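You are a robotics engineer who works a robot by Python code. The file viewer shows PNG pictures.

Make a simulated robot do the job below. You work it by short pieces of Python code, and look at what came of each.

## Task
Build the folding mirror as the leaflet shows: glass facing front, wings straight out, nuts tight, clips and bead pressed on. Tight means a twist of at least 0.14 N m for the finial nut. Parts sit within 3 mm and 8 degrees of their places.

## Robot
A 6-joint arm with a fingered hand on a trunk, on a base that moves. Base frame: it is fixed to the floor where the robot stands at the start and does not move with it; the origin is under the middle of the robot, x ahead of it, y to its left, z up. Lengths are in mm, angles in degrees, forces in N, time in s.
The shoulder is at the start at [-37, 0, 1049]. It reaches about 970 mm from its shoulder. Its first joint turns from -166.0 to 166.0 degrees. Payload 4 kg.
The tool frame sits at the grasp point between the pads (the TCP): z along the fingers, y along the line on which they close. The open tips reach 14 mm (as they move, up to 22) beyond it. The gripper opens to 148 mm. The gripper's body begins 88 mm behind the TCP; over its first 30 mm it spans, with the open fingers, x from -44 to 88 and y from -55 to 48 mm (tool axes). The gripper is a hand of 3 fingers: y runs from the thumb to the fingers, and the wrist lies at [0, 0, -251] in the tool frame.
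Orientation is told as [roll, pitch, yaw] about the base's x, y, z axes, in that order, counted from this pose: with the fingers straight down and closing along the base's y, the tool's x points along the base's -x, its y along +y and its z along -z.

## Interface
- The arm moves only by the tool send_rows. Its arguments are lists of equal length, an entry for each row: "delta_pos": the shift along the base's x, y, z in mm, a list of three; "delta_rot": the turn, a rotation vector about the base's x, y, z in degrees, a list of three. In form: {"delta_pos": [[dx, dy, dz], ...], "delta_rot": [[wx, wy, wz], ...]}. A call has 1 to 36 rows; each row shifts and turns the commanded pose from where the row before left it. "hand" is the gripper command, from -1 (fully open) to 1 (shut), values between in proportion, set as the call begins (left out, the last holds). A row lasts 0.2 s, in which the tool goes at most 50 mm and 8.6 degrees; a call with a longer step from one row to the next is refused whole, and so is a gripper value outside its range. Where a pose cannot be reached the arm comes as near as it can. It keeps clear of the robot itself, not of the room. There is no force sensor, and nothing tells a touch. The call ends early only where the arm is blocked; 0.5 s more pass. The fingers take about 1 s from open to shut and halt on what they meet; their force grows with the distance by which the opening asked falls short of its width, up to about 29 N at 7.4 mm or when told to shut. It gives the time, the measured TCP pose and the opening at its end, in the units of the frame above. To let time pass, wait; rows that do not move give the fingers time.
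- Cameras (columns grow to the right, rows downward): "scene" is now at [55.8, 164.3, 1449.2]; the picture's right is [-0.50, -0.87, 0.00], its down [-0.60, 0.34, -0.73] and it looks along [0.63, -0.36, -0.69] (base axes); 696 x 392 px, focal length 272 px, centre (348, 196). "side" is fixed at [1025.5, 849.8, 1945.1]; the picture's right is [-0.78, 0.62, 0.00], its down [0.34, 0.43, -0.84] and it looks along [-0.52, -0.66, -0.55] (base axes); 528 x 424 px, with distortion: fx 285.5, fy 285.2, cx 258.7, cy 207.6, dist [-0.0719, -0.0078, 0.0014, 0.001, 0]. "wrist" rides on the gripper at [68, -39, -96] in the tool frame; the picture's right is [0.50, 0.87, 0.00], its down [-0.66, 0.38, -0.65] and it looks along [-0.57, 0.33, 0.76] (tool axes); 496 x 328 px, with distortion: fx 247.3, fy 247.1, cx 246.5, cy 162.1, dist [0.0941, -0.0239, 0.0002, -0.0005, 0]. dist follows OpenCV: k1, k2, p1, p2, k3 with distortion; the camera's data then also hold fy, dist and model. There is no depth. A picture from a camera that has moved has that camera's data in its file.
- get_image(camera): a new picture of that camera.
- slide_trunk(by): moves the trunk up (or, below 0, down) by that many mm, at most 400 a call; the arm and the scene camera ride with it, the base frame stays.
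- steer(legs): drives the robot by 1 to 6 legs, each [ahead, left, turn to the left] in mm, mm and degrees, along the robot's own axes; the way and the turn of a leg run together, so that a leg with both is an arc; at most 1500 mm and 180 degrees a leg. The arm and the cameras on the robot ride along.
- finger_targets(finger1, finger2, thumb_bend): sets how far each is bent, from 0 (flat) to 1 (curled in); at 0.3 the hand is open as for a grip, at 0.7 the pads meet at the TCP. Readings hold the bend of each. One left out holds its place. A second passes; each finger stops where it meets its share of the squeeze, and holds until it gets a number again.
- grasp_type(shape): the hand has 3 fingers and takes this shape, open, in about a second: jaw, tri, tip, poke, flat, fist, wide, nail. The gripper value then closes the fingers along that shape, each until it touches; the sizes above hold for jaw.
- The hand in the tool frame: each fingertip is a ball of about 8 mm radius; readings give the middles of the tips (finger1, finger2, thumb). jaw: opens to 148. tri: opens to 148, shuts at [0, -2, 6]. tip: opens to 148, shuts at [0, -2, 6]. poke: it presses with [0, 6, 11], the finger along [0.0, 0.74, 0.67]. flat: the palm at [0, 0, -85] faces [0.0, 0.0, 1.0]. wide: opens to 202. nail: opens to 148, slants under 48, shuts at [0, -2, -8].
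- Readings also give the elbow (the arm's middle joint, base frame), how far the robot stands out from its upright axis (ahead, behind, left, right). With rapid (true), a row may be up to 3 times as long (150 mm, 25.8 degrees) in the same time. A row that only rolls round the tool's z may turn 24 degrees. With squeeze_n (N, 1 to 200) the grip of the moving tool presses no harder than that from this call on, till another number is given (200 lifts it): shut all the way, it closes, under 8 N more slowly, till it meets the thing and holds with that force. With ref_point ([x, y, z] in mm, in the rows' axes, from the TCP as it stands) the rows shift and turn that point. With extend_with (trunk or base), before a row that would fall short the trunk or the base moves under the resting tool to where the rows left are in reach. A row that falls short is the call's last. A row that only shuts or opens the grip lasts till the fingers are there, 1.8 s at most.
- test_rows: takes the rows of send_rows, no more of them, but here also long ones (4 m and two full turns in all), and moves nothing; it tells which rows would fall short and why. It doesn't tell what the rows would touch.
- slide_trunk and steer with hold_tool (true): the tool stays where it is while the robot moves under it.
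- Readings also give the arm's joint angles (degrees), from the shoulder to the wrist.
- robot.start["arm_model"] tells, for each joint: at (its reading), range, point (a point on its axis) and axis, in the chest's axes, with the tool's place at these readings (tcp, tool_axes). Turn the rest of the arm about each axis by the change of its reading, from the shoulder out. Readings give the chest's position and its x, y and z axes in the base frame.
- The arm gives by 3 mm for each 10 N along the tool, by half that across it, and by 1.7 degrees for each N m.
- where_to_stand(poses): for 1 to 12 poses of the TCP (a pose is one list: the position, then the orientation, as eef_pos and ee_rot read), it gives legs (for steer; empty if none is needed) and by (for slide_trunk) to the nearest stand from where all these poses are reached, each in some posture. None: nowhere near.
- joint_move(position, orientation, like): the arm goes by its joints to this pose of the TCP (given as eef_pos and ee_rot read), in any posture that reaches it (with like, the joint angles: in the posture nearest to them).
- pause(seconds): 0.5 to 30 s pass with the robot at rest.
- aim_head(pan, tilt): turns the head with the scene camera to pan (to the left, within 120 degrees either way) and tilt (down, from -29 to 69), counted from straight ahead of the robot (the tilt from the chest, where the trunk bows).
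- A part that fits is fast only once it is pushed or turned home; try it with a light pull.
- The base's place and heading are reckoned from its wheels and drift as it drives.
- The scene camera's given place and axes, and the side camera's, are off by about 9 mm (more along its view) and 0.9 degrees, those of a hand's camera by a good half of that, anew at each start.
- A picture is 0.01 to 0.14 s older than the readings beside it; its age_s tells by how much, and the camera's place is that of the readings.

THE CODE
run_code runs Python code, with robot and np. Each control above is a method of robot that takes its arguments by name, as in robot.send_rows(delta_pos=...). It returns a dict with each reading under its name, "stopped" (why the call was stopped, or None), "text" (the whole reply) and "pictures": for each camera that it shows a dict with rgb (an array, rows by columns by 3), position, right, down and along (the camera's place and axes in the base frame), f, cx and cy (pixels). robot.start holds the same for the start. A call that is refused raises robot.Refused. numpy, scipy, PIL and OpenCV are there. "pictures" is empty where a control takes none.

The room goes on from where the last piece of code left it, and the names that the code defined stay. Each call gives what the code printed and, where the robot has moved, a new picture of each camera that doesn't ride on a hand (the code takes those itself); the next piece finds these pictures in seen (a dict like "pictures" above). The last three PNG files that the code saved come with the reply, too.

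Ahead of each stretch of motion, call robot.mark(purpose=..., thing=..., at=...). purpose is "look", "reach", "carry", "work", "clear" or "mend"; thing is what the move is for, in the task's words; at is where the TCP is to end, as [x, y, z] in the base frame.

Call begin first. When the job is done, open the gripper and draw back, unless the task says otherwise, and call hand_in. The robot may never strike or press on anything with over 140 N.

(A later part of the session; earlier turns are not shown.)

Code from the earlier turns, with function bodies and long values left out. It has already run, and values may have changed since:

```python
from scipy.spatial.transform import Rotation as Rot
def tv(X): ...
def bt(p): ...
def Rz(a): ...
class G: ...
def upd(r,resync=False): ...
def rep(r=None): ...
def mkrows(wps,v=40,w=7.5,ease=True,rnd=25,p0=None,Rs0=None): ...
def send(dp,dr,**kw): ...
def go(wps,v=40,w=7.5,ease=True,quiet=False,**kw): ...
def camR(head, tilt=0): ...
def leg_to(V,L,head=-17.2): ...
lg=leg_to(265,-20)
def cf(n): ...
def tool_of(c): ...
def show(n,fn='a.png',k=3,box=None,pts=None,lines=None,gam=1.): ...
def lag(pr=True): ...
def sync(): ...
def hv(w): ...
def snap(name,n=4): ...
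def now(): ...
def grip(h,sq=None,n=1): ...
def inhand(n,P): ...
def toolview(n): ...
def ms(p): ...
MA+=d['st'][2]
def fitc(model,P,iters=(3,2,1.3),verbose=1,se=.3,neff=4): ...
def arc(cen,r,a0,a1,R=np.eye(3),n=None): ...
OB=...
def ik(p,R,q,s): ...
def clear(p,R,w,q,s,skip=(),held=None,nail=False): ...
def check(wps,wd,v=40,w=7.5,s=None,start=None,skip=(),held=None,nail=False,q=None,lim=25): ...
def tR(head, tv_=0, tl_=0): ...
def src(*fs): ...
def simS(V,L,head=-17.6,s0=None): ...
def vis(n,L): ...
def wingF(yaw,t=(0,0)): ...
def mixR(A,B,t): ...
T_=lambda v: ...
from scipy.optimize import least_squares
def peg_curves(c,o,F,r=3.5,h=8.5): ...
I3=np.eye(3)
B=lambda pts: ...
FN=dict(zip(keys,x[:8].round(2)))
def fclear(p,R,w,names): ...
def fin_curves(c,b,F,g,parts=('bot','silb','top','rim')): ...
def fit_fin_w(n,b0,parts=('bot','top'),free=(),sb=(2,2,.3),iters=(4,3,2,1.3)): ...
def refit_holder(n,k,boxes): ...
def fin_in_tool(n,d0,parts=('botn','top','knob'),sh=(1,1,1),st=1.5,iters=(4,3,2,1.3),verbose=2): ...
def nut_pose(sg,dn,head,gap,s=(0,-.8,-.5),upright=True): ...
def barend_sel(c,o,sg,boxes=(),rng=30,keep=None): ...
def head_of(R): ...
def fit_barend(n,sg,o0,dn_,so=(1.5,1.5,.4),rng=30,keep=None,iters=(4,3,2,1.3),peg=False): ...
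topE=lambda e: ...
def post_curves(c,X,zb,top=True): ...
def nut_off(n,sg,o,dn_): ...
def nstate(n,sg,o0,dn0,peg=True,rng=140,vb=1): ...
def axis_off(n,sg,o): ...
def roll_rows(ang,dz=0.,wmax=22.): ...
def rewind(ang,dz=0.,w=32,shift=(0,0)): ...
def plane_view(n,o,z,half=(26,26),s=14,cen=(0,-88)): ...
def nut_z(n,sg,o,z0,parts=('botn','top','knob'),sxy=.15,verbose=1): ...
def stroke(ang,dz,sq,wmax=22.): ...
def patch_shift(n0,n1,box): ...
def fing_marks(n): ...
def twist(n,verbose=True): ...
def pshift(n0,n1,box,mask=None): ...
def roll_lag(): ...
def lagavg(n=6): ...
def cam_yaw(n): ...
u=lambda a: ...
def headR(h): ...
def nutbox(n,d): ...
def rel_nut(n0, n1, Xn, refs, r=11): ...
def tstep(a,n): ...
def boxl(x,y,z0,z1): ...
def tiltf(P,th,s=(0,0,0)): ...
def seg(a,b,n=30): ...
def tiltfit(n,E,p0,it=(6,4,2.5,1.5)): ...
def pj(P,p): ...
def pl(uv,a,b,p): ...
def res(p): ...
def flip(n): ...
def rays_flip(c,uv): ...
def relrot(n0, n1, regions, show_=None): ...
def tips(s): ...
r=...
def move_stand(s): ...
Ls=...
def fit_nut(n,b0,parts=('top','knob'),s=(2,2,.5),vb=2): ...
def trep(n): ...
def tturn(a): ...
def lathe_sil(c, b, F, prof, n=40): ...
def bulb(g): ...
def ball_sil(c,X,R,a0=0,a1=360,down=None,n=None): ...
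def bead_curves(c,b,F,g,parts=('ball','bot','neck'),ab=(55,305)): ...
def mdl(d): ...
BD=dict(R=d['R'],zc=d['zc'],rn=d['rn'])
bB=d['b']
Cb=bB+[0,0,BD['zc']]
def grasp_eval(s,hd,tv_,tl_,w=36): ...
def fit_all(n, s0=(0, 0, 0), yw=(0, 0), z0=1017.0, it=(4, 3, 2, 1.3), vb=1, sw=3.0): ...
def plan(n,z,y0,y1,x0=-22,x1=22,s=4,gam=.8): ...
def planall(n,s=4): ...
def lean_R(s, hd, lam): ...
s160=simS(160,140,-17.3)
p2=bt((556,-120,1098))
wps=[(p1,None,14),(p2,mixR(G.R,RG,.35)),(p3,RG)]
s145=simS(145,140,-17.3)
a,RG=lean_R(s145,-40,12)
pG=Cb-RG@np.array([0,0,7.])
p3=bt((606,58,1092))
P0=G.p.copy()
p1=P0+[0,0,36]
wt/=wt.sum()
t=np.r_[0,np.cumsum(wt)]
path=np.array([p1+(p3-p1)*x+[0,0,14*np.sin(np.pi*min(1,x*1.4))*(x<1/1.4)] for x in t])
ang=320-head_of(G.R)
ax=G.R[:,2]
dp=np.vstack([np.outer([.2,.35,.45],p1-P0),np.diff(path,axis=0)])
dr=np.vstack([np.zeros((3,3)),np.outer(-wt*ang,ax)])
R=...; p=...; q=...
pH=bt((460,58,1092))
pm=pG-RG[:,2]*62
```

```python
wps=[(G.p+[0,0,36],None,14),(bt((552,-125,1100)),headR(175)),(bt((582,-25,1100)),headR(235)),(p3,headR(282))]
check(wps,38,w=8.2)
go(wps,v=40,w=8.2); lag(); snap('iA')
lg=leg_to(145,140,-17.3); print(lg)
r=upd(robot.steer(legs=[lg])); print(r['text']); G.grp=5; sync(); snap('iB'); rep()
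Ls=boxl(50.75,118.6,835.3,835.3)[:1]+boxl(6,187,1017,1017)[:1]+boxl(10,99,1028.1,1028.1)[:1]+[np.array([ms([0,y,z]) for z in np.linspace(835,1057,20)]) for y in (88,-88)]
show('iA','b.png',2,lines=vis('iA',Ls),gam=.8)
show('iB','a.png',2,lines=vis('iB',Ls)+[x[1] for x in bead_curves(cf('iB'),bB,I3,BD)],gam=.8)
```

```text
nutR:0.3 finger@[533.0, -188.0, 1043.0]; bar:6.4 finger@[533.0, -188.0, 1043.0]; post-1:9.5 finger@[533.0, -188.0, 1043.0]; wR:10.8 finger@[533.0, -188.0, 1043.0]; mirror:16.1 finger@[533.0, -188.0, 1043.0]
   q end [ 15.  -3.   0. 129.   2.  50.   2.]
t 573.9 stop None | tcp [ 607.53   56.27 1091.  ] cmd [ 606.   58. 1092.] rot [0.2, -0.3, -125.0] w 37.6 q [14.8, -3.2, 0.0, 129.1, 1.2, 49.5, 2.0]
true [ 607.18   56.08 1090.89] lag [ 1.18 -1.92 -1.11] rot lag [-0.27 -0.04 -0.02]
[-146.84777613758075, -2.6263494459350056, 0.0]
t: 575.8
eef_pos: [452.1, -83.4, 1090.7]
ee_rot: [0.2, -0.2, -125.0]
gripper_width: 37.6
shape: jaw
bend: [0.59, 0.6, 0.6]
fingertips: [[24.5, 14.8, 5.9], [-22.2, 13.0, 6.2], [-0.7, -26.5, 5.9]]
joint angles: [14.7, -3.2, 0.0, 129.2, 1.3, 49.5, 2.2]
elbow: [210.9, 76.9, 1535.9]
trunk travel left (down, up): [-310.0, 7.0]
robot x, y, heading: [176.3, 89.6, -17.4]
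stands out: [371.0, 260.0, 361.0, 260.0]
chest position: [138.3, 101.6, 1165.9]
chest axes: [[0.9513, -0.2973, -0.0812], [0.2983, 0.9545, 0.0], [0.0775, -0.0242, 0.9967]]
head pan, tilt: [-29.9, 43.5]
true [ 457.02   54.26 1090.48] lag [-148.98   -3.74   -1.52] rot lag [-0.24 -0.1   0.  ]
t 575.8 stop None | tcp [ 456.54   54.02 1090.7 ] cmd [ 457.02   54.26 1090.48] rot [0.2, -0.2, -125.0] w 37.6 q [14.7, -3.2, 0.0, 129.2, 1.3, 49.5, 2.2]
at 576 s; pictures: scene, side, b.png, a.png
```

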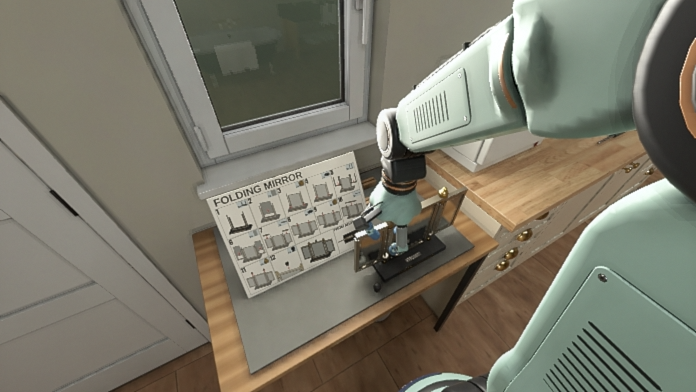

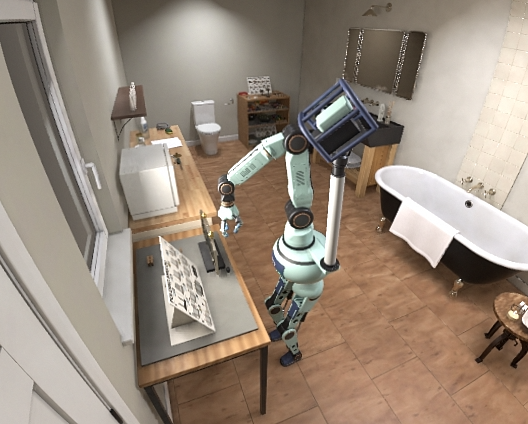

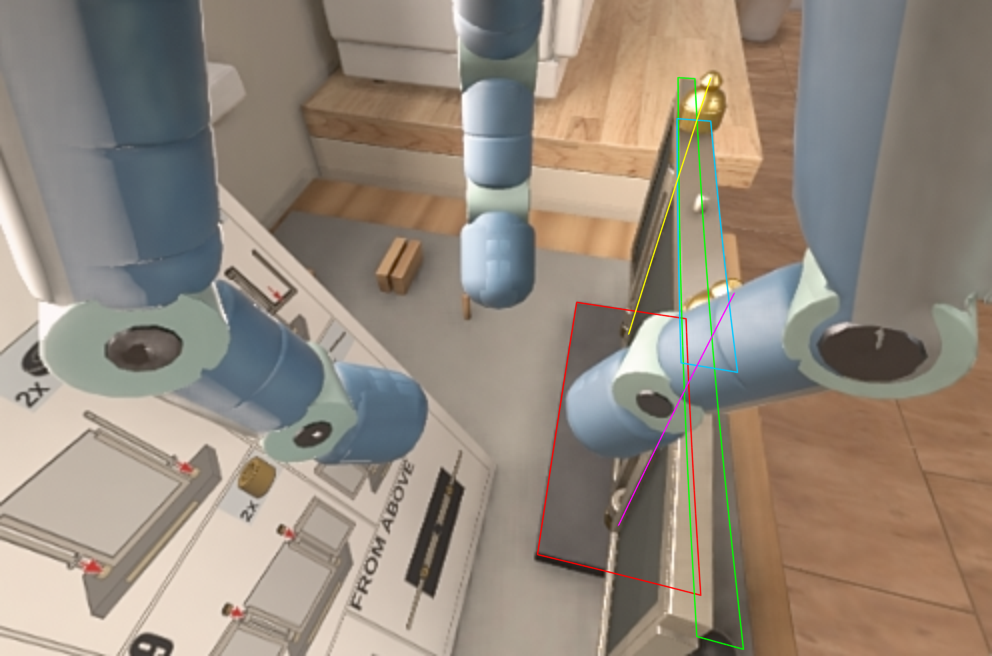

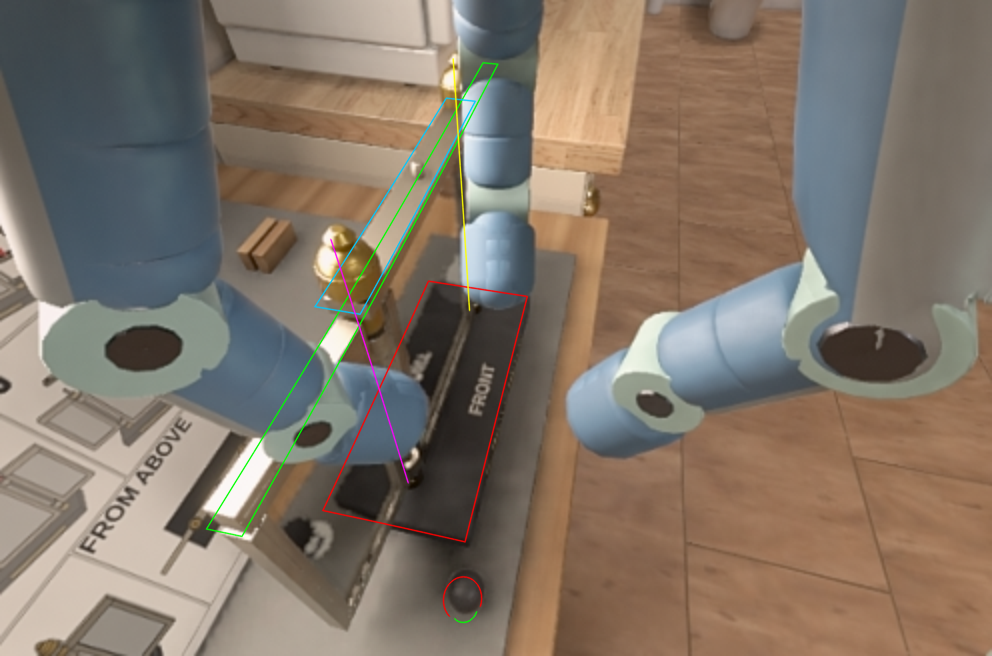

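```python
def fit_bead_w(n,b0,s=(4,4,.5),parts=('ball',),ab=(55,305),vb=2,it=(5,3,2,1.3)):
    c=cf(n); d,cv=fitc(lambda d:(bead_curves(c,d['b'],I3,BD,parts,ab),np.zeros(1)),dict(b=(b0,np.array(s))),iters=it,verbose=vb); print('bead',tv(d['b'])); return d['b'],[x[1] for x in cv]
b1,cv=fit_bead_w('iB',bB+T_((-1,-3,0)))
c=cf('iB')
Eb=[('near',seg((-48,118.6,835.3),(-10,118.6,835.3),14)),('nearlo',seg((-48,118.6,812.3),(-14,118.6,812.3),14)),('front',seg((-50.75,-110,835.3),(-50.75,114,835.3),40)),('barb',seg((10,-60,1028.1),(10,55,1028.1),30)),('barf',seg((-10,-30,1028.1),(-10,60,1028.1),30))]
def sT(P,s): return ms(np.asarray(P)@Rz(s[2]).T+[s[0],s[1],0])
def mdl(d): return [(c,sT(P,d['s']),t) for t,P in Eb if t!='near']+fin_curves(c,sT([[0,88,1028.3]],d['s'])[0],I3,FN,('top','knob')),np.zeros(1)
d,cv2_=fitc(mdl,dict(s=(np.array([-1,-3.,0]),np.array([3,3,.7]))),iters=(4,3,2,1.3),verbose=2)
show('iB','a.png',3,box=(130,10,330,328),lines=cv+[x[1] for x in cv2_],gam=.7)
```

```text
cost 3.5 b [471.03 -97.55 812.62]+-[0.32 0.34 0.5 ]
  ball:-0.18/0.18(n26,S21)
bead [478.81  46.1  812.62]
cost 41.4 s [-1.12 -3.94 -0.05]+-[0.16 0.2  0.16]
  nearlo:0.10/0.14(n14,S13); front:0.83/0.83(n19,S15); barb:-0.02/0.30(n29,S35); barf:-0.10/0.10(n30,S73); top:1.17/1.26(n12,S54); knob:0.24/0.41(n10,S53)
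at 576 s; pictures: a.png
```

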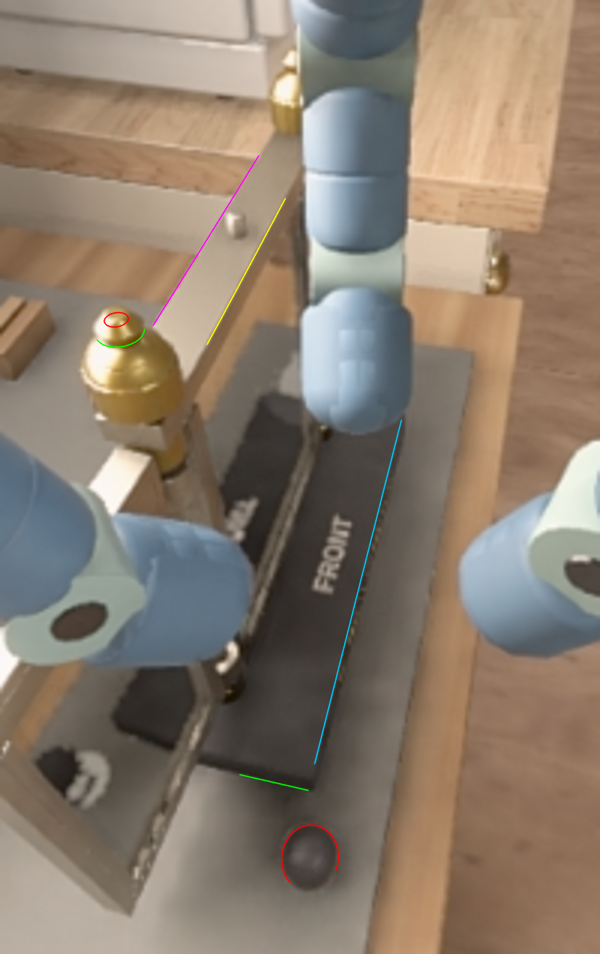

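```python
move_stand([-1.2,-4.0,0,0]); bB=b1.copy(); bB[2]=812.4; Cb=bB+[0,0,BD['zc']]; OB['bead']=('bead',bB+[0,0,15],I3,np.array([12,12,15.]))
a,RG=lean_R(G.s,-40,12); pG=Cb-RG@np.array([0,0,7.]); print(a,tv(pG))
pm=pG-RG[:,2]*40
wps=[(bt((461,53,985)),RG),(bt((465,52,925)),RG),(pm,RG,22)]
check(wps,34)
dp,dr,_,_=mkrows(wps,35,7.5,True); print(len(dp),robot.test_rows(delta_pos=dp.tolist(),delta_rot=dr.tolist())['text'])
for z in (950,930,910,890): print(z,ik(bt((465,52,z)),RG,[14,10,0,145,0,10,-35],G.s)[0].round(1))
```

```text
-17.5 [477.43  46.54 837.08]
   wL:18.4 finger@[470.0, 49.0, 876.0]; bead:21.6 finger@[470.0, 49.0, 876.0]
   q end [ 14.  27.   0. 143.  -3.  -7. -31.]
11 every row is in reach
fingertips at the last pose, as now bent (base frame): [[476.0, -67.0, 869.0], [477.0, -113.0, 875.0], [437.0, -93.0, 866.0]]
950 [ 13.9  12.4   0.  144.4   3.    6.7 -36.6]
930 [ 13.8  16.2   0.  144.7   7.1   2.6 -40.7]
910 [ 13.7  20.1   0.  144.7 -12.8  -1.4 -20.8]
890 [ 13.7  24.1   0.  144.5  -3.1  -5.1 -30.4]
at 576 s; pictures: scene, side
```

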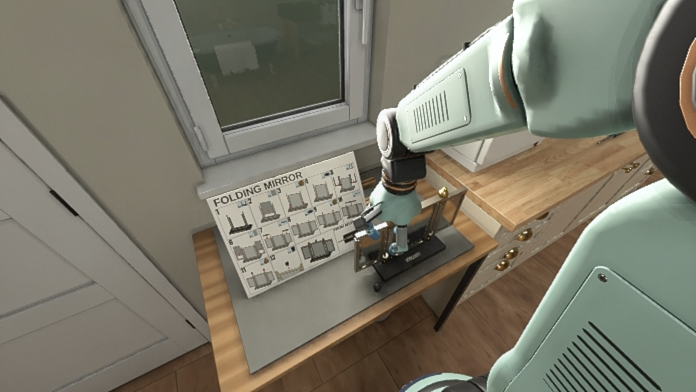

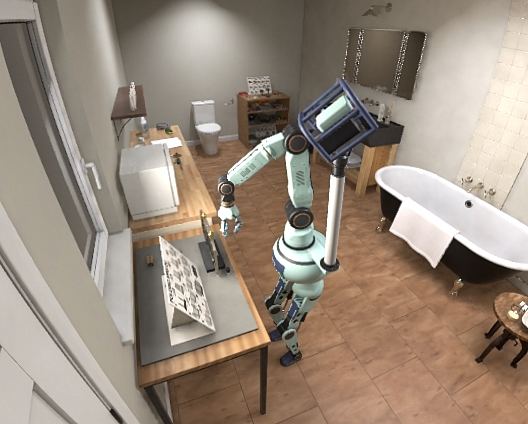

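```python
best=None
for a_ in np.arange(-22,-12,.25):
    R=tR(-40,12*np.cos(np.radians(a_)),12*np.sin(np.radians(a_))); q,e=ik(bt((465,52,935)),R,[14,15,0,145,0,4,-35],G.s)
    if best is None or abs(q[4])<best[0]: best=(abs(q[4]),a_,R,q)
print(best[1],best[3].round(1)); RG=best[2]; pG=Cb-RG@np.array([0,0,7.]); pm=pG-RG[:,2]*40
go([(bt((461,53,985)),RG),(bt((465,52,925)),RG),(pm,RG,22)],v=32,hand=hv(35)); lag(); snap('iC')
b2,cv=fit_bead_w('iC',bB,s=(3,3,.5),parts=('ball','bot'))
show('iC','a.png',2,lines=vis('iC',boxl(50.75,118.6,835.3,835.3)[:1])+cv,gam=.7)
```

```text
-18.75 [ 13.6  15.3   0.  144.6   0.1   3.6 -33.5]
t 578.4 stop None | tcp [467.07  50.79 876.4 ] cmd [469.58  49.26 876.21] rot [9.4, -7.4, -88.1] w 35.5 q [13.5, 26.8, 0.0, 143.8, 0.7, -7.0, -34.0]
true [467.48  50.95 876.64] lag [-2.09  1.69  0.43] rot lag [ 0.04  0.06 -0.05]
cost 8.4 b [471.46 -96.83 812.61]+-[0.24 0.26 0.45]
  ball:0.33/0.58(n23,S20); bot:-0.08/0.08(n11,S37)
bead [479.01  46.91 812.61]
at 578 s; pictures: scene, side, a.png
```

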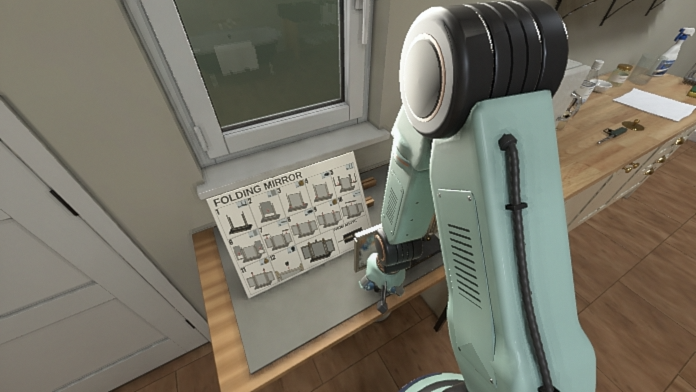

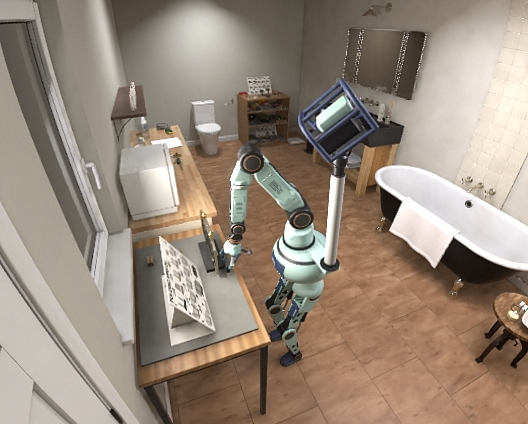

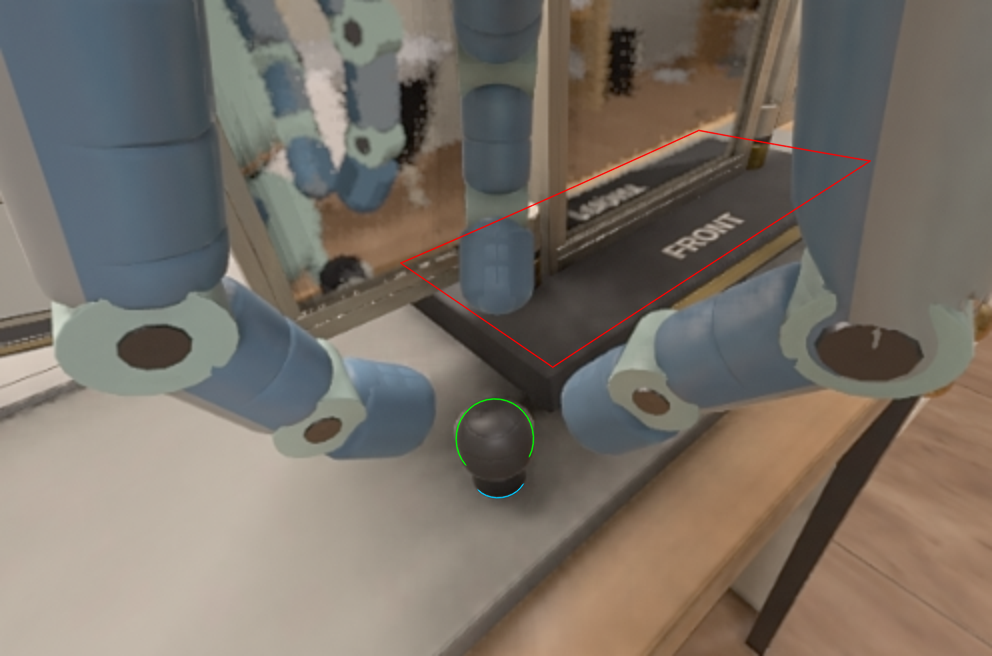

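```python
show('iC','a.png',10,box=(210,185,290,265),gam=.5)
show('iC','b.png',10,box=(210,185,290,265),gam=.5,lines=cv)
```

```text
at 578 s; pictures: a.png, b.png
```

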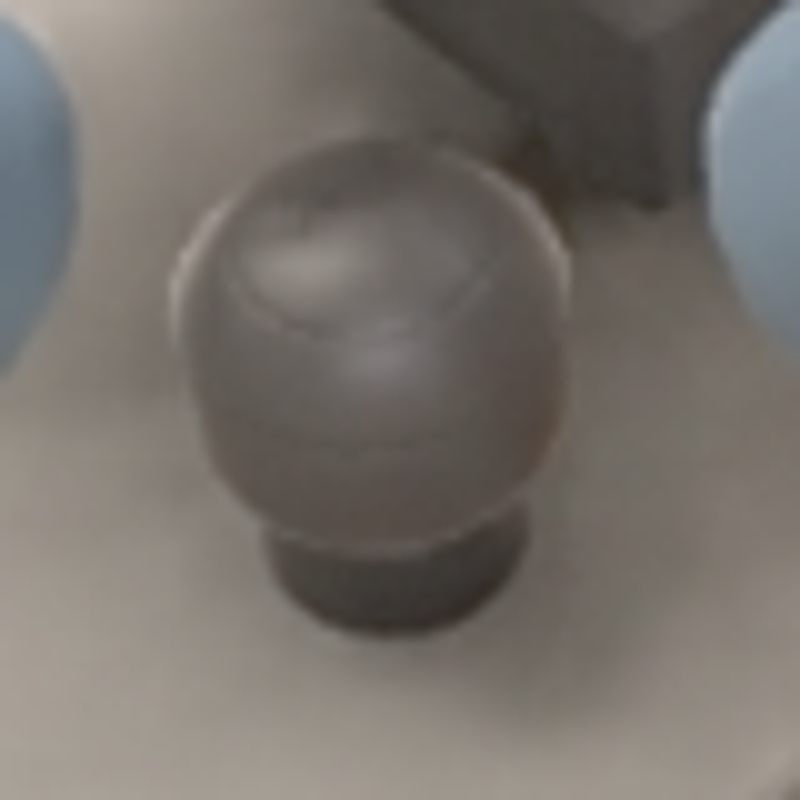

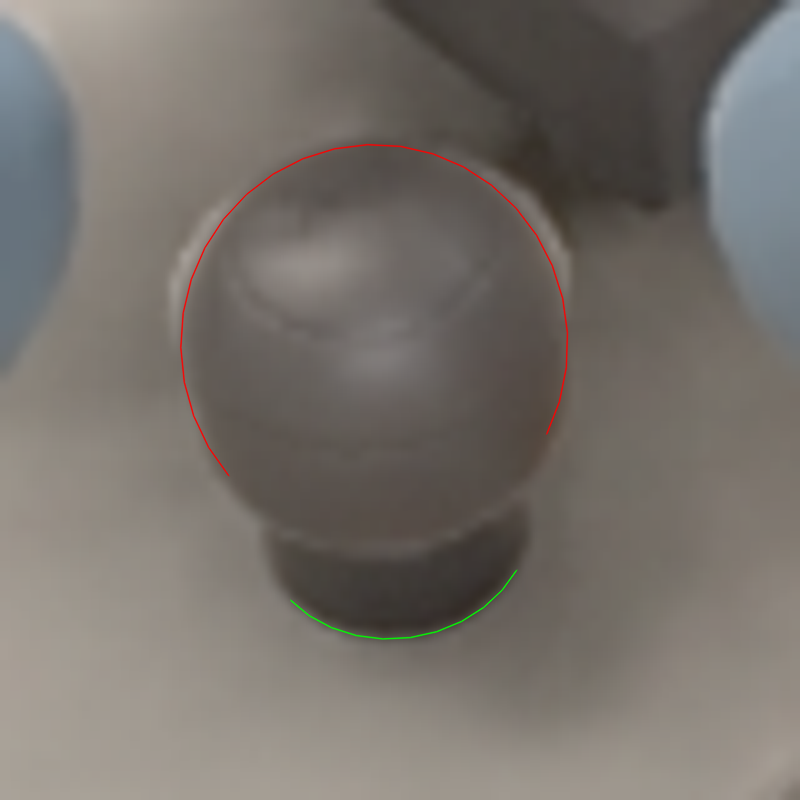

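```python
c=cf('iC')
def ringfit(pts,r0,z0,b):
    uv=(np.array(pts)+.5)/10-.5+[210,185]; d=rays_flip(c,uv)
    def res(p):
        P=c['position']+d*((b[2]+p[1]-c['position'][2])/d[:,2])[:,None]; return np.linalg.norm(P[:,:2]-b[:2],axis=1)-p[0]
    S=least_squares(res,[r0,z0]); print(S.x.round(2),S.fun.round(2)); return S.x
rA=ringfit([(233,265),(250,300),(300,328),(370,338),(440,320),(485,280),(497,245)],8,27,b2)
rB=ringfit([(172,300),(200,395),(270,438),(350,454),(450,440),(572,270),(215,205),(520,180)],12,21,b2)
rC=ringfit([(205,450),(260,512),(330,543),(390,548),(460,532),(530,480),(566,410)],11.5,13,b2)
show('iC','b.png',10,box=(210,185,290,265),gam=.5,lines=[arc(b2+[0,0,z],r,0,360) for r,z in (rA,rB,rC,(8.94,0))])
```

```text
[ 8.03 27.45] [-0.21 -0.07 -0.28 -0.09  0.23  0.29  0.15]
[12.27 22.72] [-0.36  0.03 -0.14 -0.07  0.22  0.16 -0.11  0.27]
[11.63 13.15] [-0.09 -0.3  -0.11  0.06  0.18  0.08  0.18]
at 578 s; pictures: b.png
```

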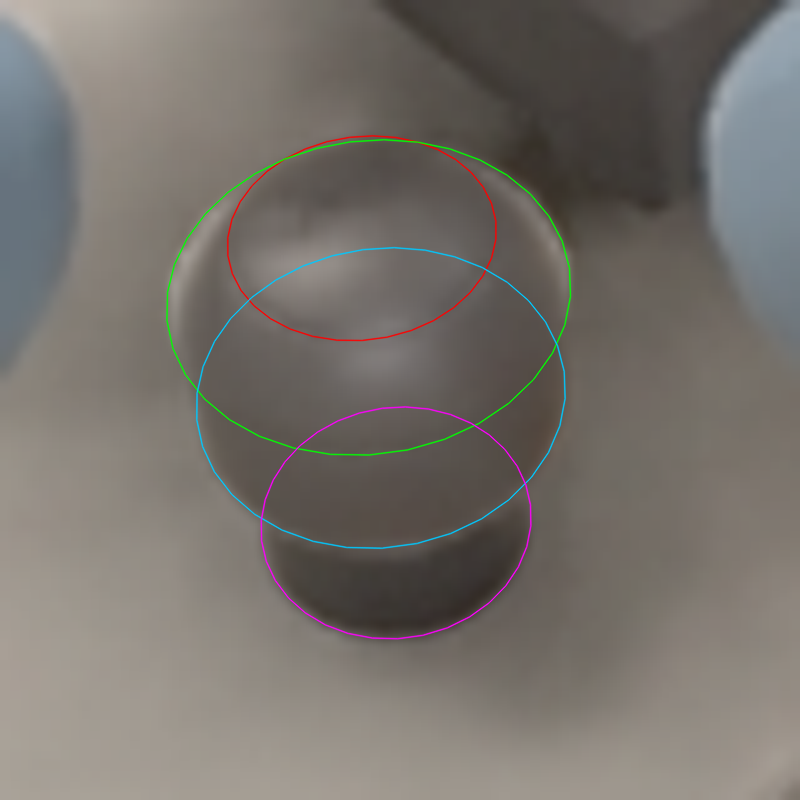

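```python
BP=dict(A=(8.0,27.45),B=(12.2,22.7),C=(11.6,13.15),rn=8.95)
pG=b2+[0,0,17.8]-RG@np.array([0,0,6.]); e=now()[0]-G.p
go([(pG-e*np.array([.8,.8,.5]),None)],v=14); lag(); snap('iD')
def bead2(c,b,F,parts=('bot','C','B','A')):
    v=(b-c['position'])@F; Fz=F@Rz(np.degrees(np.arctan2(v[1],v[0]))); up=F[:,2]; cv=[]
    if 'bot' in parts: cv.append((c,arc(b,BP['rn'],110,250,Fz,n=15),'bot'))
    if 'botn' in parts: cv.append((c,arc(b,BP['rn'],135,225,Fz,n=11),'bot'))
    if 'C' in parts: cv.append((c,arc(b+up*BP['C'][1],BP['C'][0],145,215,Fz,n=9),'C'))
    if 'B' in parts:
        for a in((40,95),(-95,-40)): cv.append((c,arc(b+up*BP['B'][1],BP['B'][0],*a,Fz,n=8),'B'))
    if 'A' in parts: cv.append((c,arc(b+up*BP['A'][1],BP['A'][0],-35,35,Fz,n=7),'A'))
    return cv
c=cf('iD'); d,cv=fitc(lambda d:(bead2(c,d['b'],I3),np.zeros(1)),dict(b=(b2,np.array([2,2,.5]))),iters=(4,3,2,1.3),verbose=2); b3=d['b']
pT,RT=tool_of('iD'); print('tips middle - bead base',tv(pT+RT@[0,0,6.]-b3),[tv(pT+RT@np.array(t)-b3).round(1) for t in G.s['fingertips']])
show('iD','a.png',6,box=(175,110,325,250),gam=.55,lines=[x[1] for x in cv])
```

```text
t 579.7 stop None | tcp [477.98  47.67 835.7 ] cmd [479.51  45.96 836.06] rot [9.4, -7.4, -88.1] w 35.5 q [13.6, 35.2, 0.0, 140.3, 0.3, -12.0, -33.7]
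true [478.7   47.26 836.2 ] lag [-0.81  1.3   0.14] rot lag [ 0.05  0.03 -0.05]
cost 28.2 b [471.66 -97.19 812.45]+-[0.16 0.22 0.24]
  bot:0.22/0.22(n15,S31); C:-0.32/0.32(n6,S9); B:0.47/0.75(n8,S35); B:-0.10/0.10(n8,S37); A:0.15/0.39(n7,S15)
tips middle - bead base [ 0.57  0.23 17.88] [array([ 5. , 25.2, 16.9]), array([ 19.5, -15.3,  22.8]), array([-23.1,  -8.8,  13.7])]
at 580 s; pictures: scene, side, a.png
```

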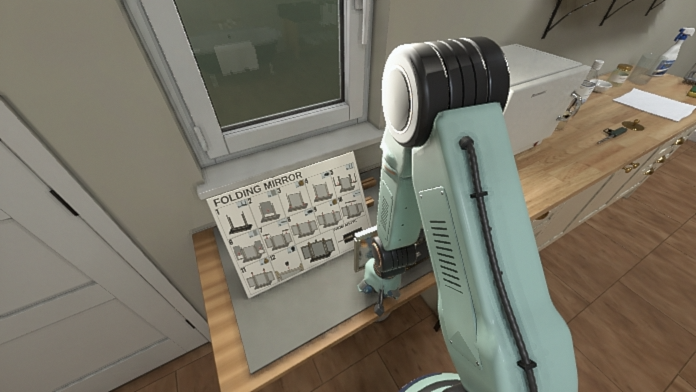

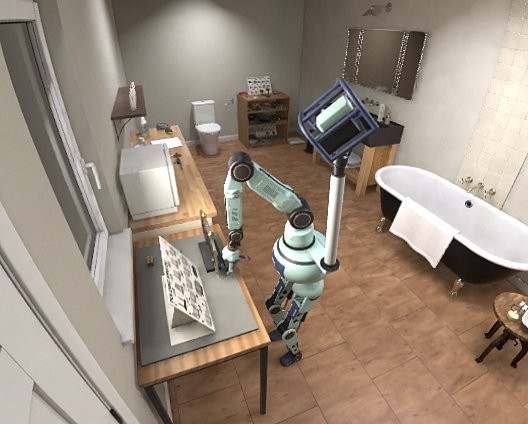

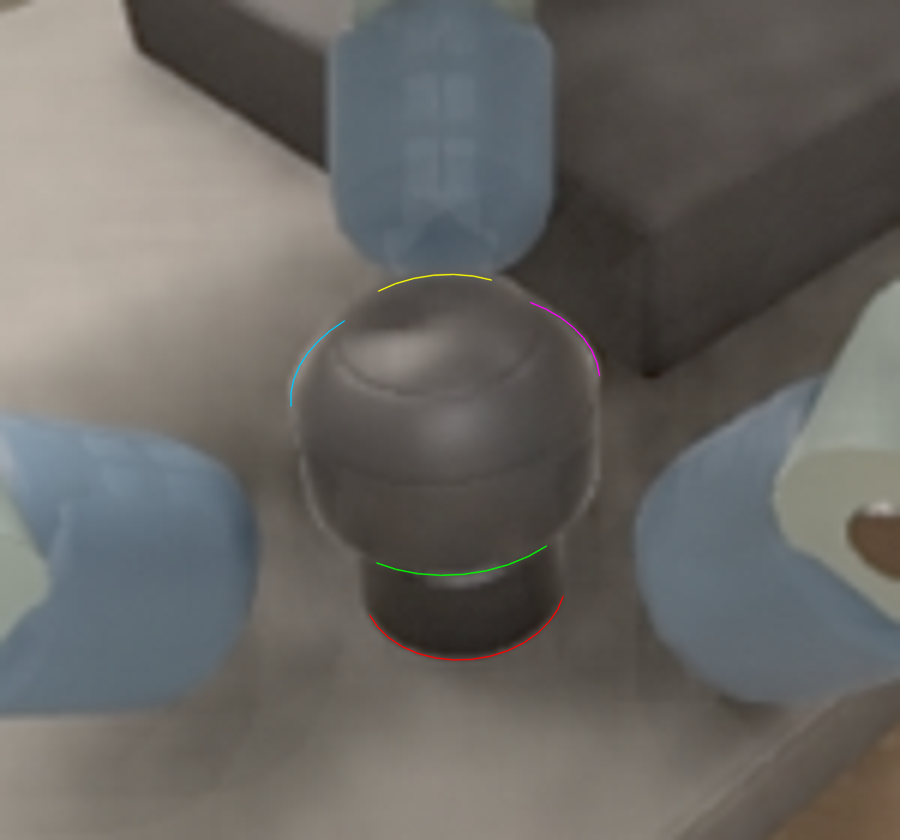

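```python
grip(1,7.5); snap('iE'); print(tips(G.s)); lag()
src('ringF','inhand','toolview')
def bead_in_tool(n,d0,sh=(1,1,1),st=2.,parts=('bot','C','B','A'),it=(4,3,2,1.3),vb=2):
    c=toolview(n)
    def fr_(d): return d['p'],Rot.from_rotvec(np.radians(d['F0']@np.r_[d['t'],0])).as_matrix()@d['F0']
    def mdl(d): d=dict(d,F0=d0['F']); p,F=fr_(d); return bead2(c,p-F[:,2]*18,F,parts),np.zeros(1)
    d,cv=fitc(mdl,dict(p=(d0['p'],np.array(sh,float)),t=(np.zeros(2),st)),iters=it,verbose=vb); p,F=fr_(dict(d,F0=d0['F']))
    pT,RT=tool_of(n); print(n,'bead axis lean (V,L) deg',np.degrees(tv(RT@F[:,2]))[:2].round(1),'mouth',tv(pT+RT@(p-F[:,2]*18)))
    return dict(p=p,F=F),[inhand(n,x[1]) for x in cv]
pT,RT=tool_of('iD'); dB0=dict(p=RT.T@(b3+[0,0,18]-pT),F=RT.T.copy())
dB,cv=bead_in_tool('iE',dB0,parts=('botn','C','B','A'))
show('iE','a.png',6,box=(175,110,325,250),gam=.55,lines=cv)
```

```text
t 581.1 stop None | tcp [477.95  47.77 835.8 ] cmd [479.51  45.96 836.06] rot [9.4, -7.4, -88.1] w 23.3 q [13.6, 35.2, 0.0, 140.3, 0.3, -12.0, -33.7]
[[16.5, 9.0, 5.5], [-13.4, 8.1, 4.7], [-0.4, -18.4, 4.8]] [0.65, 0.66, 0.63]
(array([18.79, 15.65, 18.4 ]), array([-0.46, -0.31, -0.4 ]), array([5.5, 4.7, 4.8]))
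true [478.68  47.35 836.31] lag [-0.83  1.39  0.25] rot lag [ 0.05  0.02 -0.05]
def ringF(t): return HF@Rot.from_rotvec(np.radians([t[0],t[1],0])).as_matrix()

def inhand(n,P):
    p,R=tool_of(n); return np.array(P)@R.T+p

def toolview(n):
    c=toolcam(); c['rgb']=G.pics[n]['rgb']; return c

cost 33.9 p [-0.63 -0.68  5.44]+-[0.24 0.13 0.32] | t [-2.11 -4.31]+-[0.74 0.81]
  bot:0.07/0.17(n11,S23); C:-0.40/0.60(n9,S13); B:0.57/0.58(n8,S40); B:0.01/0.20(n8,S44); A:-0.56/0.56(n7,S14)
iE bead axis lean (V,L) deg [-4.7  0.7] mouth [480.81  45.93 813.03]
at 581 s; pictures: scene, side, a.png
```

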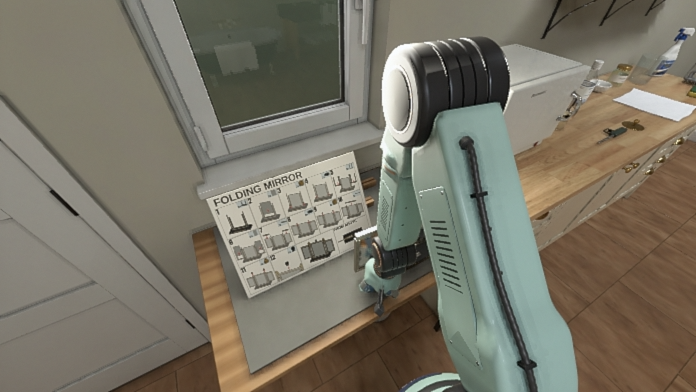

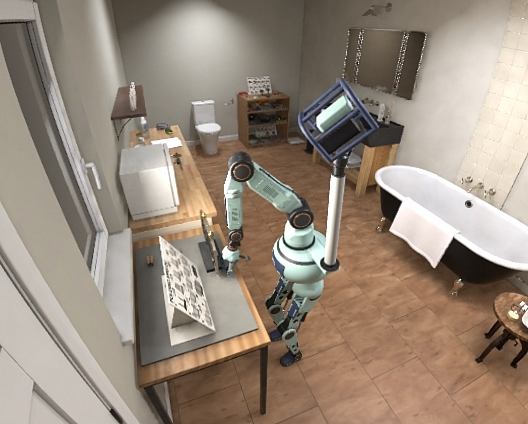

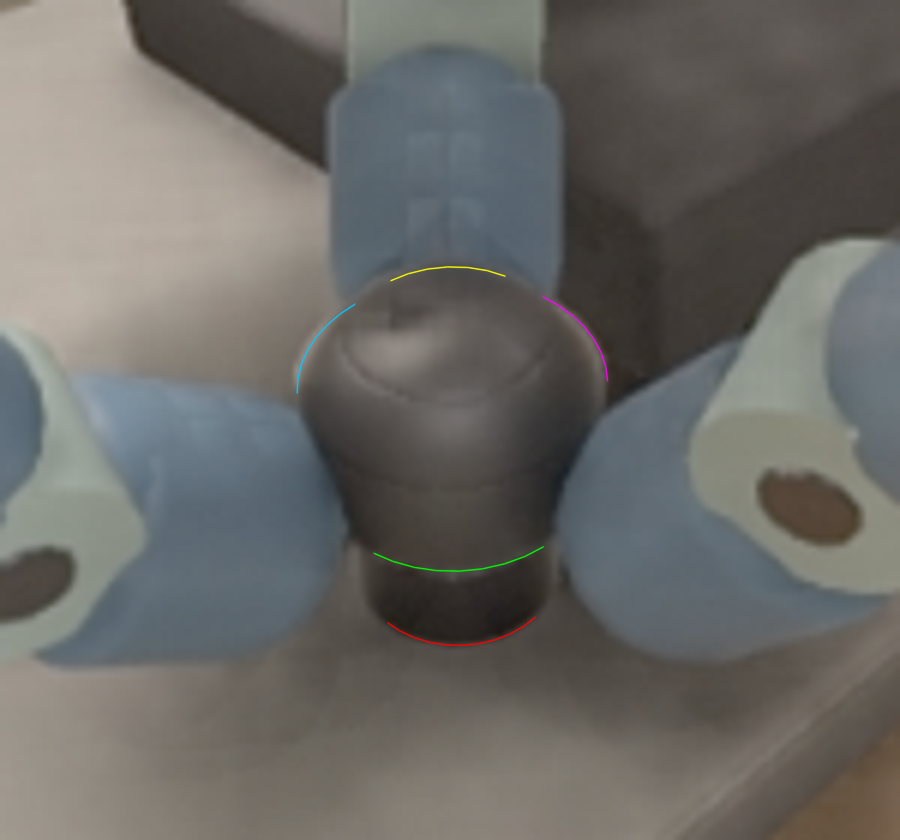

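```python
robot.mark(purpose='carry',thing='bead',at=[float(x) for x in ms([0,0,1052.])])
go([(G.p-G.R[:,2]*20,None)],v=8); snap('iF'); print(tips(G.s)); lag()
dB,cv=bead_in_tool('iF',dB,parts=('botn','C','B','A'))
show('iF','a.png',6,box=(175,110,325,250),gam=.55,lines=cv)
```

```text
t 582.3 stop None | tcp [474.57  47.87 856.  ] cmd [475.57  47.31 855.63] rot [9.4, -7.4, -88.1] w 22.8 q [13.7, 31.2, 0.0, 141.8, 0.2, -9.4, -33.7]
(array([18.79, 15.65, 18.4 ]), array([-0.46, -0.31, -0.4 ]), array([5.5, 4.7, 4.8]))
true [475.24  47.56 856.42] lag [-0.34  0.25  0.79] rot lag [ 0.01 -0.03 -0.06]
cost 21.5 p [-0.24 -0.65  5.2 ]+-[0.2  0.13 0.28] | t [-0.13  0.37]+-[0.65 0.72]
  bot:0.02/0.07(n11,S28); C:-0.20/0.29(n9,S10); B:0.08/0.08(n8,S50); B:0.03/0.21(n8,S41); A:-0.58/0.58(n7,S12)
iF bead axis lean (V,L) deg [-4.5  1. ] mouth [477.15  46.44 833.31]
at 582 s; pictures: scene, side, a.png
```

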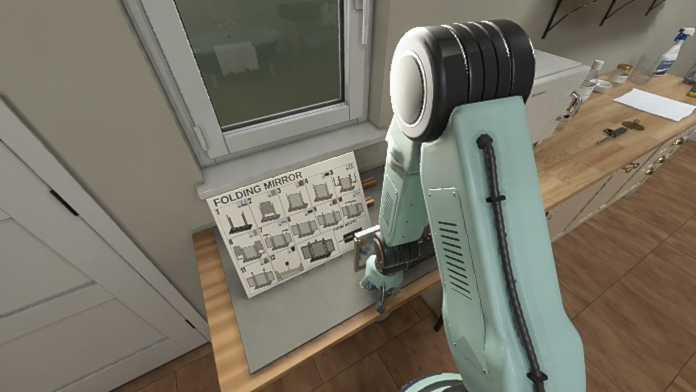

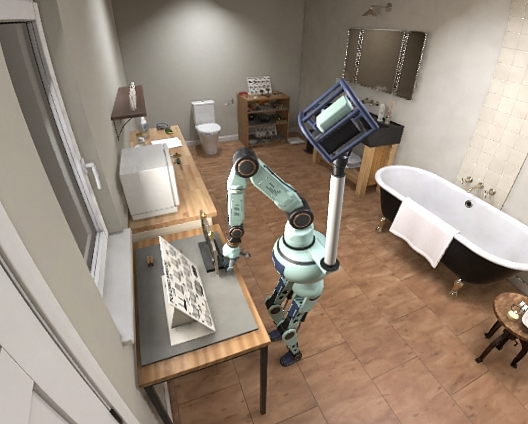

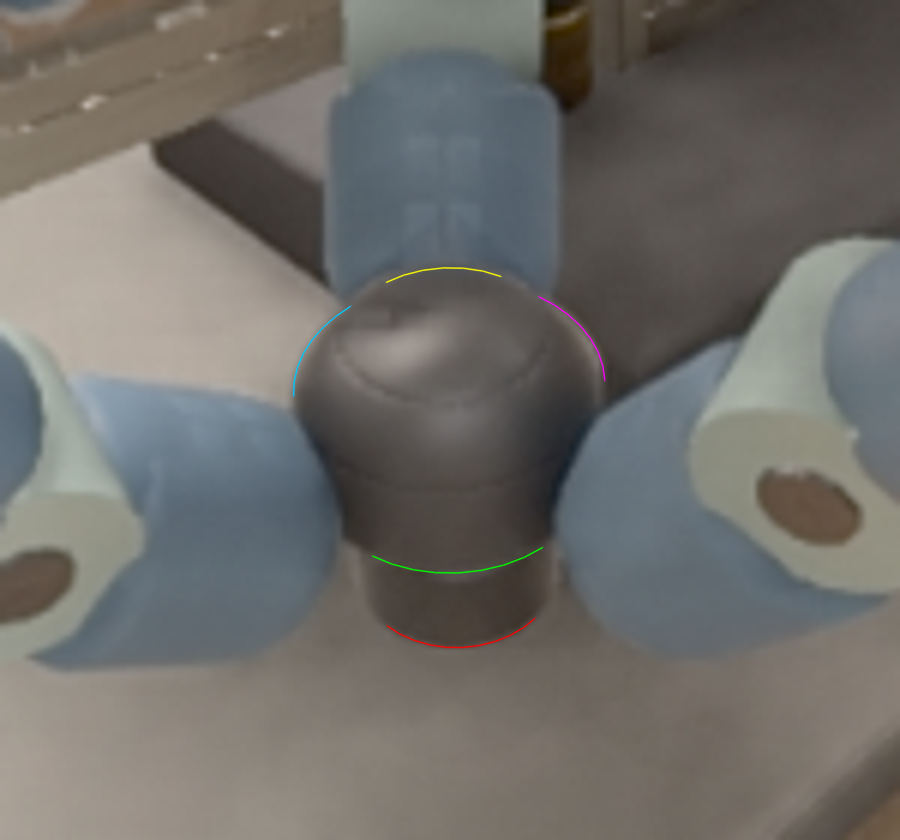

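```python
def mdl(d):
    BP.update(A=tuple(d['A']),B=tuple(d['B']),C=tuple(d['C']),rn=d['rn'])
    return bead2(cf('iC'),d['b1'],I3)+bead2(cf('iD'),d['b2'],I3),np.zeros(1)
BP0=dict(BP)
d,cv=fitc(mdl,dict(b1=(b2,np.array([1,1,.3])),b2=(b3,np.array([1,1,.3])),A=(np.array(BP0['A']),.3),B=(np.array(BP0['B']),.3),C=(np.array(BP0['C']),.3),rn=(8.95,.2)),iters=(2,1.5,1.2),verbose=2); print(BP)
_=bead_in_tool('iD',dB0,parts=('botn','C','B','A'),st=4)
dB,cv=bead_in_tool('iF',dB,parts=('botn','C','B','A'),st=4)
def bead_pose(mouth,head,dB):
    R=camR(head,0); ax=R@dB['F'][:,2]; v=np.cross(ax,[0,0,1.]); R=Rot.from_rotvec(v/np.linalg.norm(v)*np.arcsin(np.linalg.norm(v))).as_matrix()@R
    return mouth-R@(dB['p']-dB['F'][:,2]*18),R
pegO=ms([0,-.3,1028.1]); ph,Rh=bead_pose(pegO+[0,0,8.6+22],-40,dB); print(tv(ph),np.degrees(tv(Rh[:,2])))
held=np.array([np.r_[dB['p'],12.5],np.r_[dB['p']-dB['F'][:,2]*12,9.]])
wps=[(bt((465,52,925)),RG),(bt((464,44,1000)),RG),(bt((476,-8,1075)),mixR(RG,Rh,.5)),(bt((510,-70,1092)),Rh),(ph,Rh,20)]
check(wps,22,held=held,skip=('bead',),lim=40)
ps,Rs=bead_pose(pegO,-40,dB); q,_=ik(ps,Rs,[30,10,0,120,0,40,-50],G.s); print(q.round(),clear(ps,Rs,22,q,G.s)[:4])
```

```text
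cost 49.4 b1 [471.24 -96.75 812.56]+-[0.18 0.22 0.27] | b2 [471.7  -97.21 812.49]+-[0.18 0.24 0.24] | A [ 8.06 27.37]+-[0.23 0.22] | B [12.13 22.81]+-[0.12 0.21] | C [11.83 12.98]+-[0.2  0.25] | rn 8.85+-0.13
  bot:0.07/0.08(n15,S37); C:-0.12/0.14(n9,S16); B:1.08/1.08(n6,S46); B:-0.00/0.07(n8,S44); A:-0.05/0.05(n7,S20); bot:-0.05/0.15(n15,S31); C:0.06/0.58(n9,S13); B:0.61/0.77(n8,S35); B:-0.17/0.17(n8,S36); A:0.21/0.39(n7,S15)
{'A': (np.float64(8.056439506351106), np.float64(27.372266227091817)), 'B': (np.float64(12.132746499747945), np.float64(22.80759859064288)), 'C': (np.float64(11.831775903434364), np.float64(12.976507522389909)), 'rn': np.float64(8.846604607600073)}
cost 30.5 p [-0.08 -0.57  5.72]+-[0.24 0.13 0.33] | t [ 0.17 -0.19]+-[0.73 0.84]
  bot:-0.08/0.10(n11,S32); C:-0.03/0.52(n9,S13); B:0.51/0.80(n8,S36); B:-0.06/0.10(n8,S38); A:0.15/0.42(n7,S15)
iD bead axis lean (V,L) deg [-0.1 -0.2] mouth [479.36  46.67 812.52]
cost 21.0 p [-0.44 -0.54  5.26]+-[0.2  0.13 0.28] | t [1.23 0.91]+-[0.7  0.76]
  bot:0.01/0.09(n11,S29); C:-0.14/0.44(n9,S10); B:0.14/0.17(n8,S50); B:0.06/0.10(n8,S41); A:-0.37/0.40(n7,S12)
iF bead axis lean (V,L) deg [-3.3  0.1] mouth [476.94  46.58 833.27]
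[ 535.02 -103.2  1081.91] [  8.11  -3.7  -56.6 ]
   wL:15.1 finger@[476.0, 47.0, 856.0]; mat:17.2 held@[476.0, 47.0, 856.0]; mbase:17.5 finger@[476.0, 47.0, 856.0]; nutL:19.1 finger@[468.0, 27.0, 1025.0]; peg:19.2 held@[535.0, -103.0, 1082.0]; bar:27.9 held@[535.0, -103.0, 1082.0]; post1:30.7 finger@[476.0, 47.0, 856.0]; mirror:37.7 held@[535.0, -103.0, 1082.0]
   q end [ 32.  12.   0. 113.   5.  43. -56.]
[ 32.  14.   0. 115.   6.  38. -57.] [(6.1, 'peg', 'finger'), (7.5, 'bar', 'finger'), (17.3, 'mirror', 'finger'), (26.9, 'nutL', 'finger')]
at 582 s; pictures: none, as the robot has not moved
```

```python
go([(bt((465,52,925)),RG),(bt((462,46,1000)),RG),(bt((470,-4,1072)),mixR(RG,Rh,.5)),(bt((506,-68,1092)),Rh),(ph,Rh,20)],v=32); lag(); snap('iG'); print(tips(G.s))
dB1,cv=bead_in_tool('iG',dB,parts=('botn','C','B','A'),st=1.5)
c=cf('iG'); F=wingF(MA+90)
show('iG','a.png',2,gam=.8,lines=vis('iG',boxl(10,99,1028.1,1028.1)[:1]+boxl(6,187,1017,1017)[:1]))
show('iG','b.png',6,box=(175,130,325,290),gam=.7,lines=cv+[x[1] for x in peg_curves(c,pegO,F)])
```

```text
t 585.5 stop None | tcp [ 532.82 -102.42 1082.4 ] cmd [ 535.02 -103.2  1081.91] rot [6.3, -6.1, -87.3] w 22.1 q [32.5, 11.2, 0.0, 113.3, 5.4, 43.0, -56.3]
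true [ 532.53 -102.55 1082.18] lag [-2.49  0.65  0.27] rot lag [0.15 0.12 0.03]
(array([17.04, 15.78, 18.4 ]), array([ 0.32, -0.13, -0.4 ]), array([5.2, 6.2, 4.8]))
cost 29.5 p [-0.69 -0.37  5.24]+-[0.21 0.16 0.33] | t [0.31 0.51]+-[0.64 0.71]
  bot:-0.02/0.07(n11,S201); C:-0.14/0.42(n9,S13); B:0.23/0.23(n8,S112); B:0.87/0.87(n8,S50); A:-0.37/0.37(n7,S37)
iG bead axis lean (V,L) deg [ 0.7 -0.3] mouth [ 532.94 -103.56 1059.03]
at 586 s; pictures: scene, side, a.png, b.png
```

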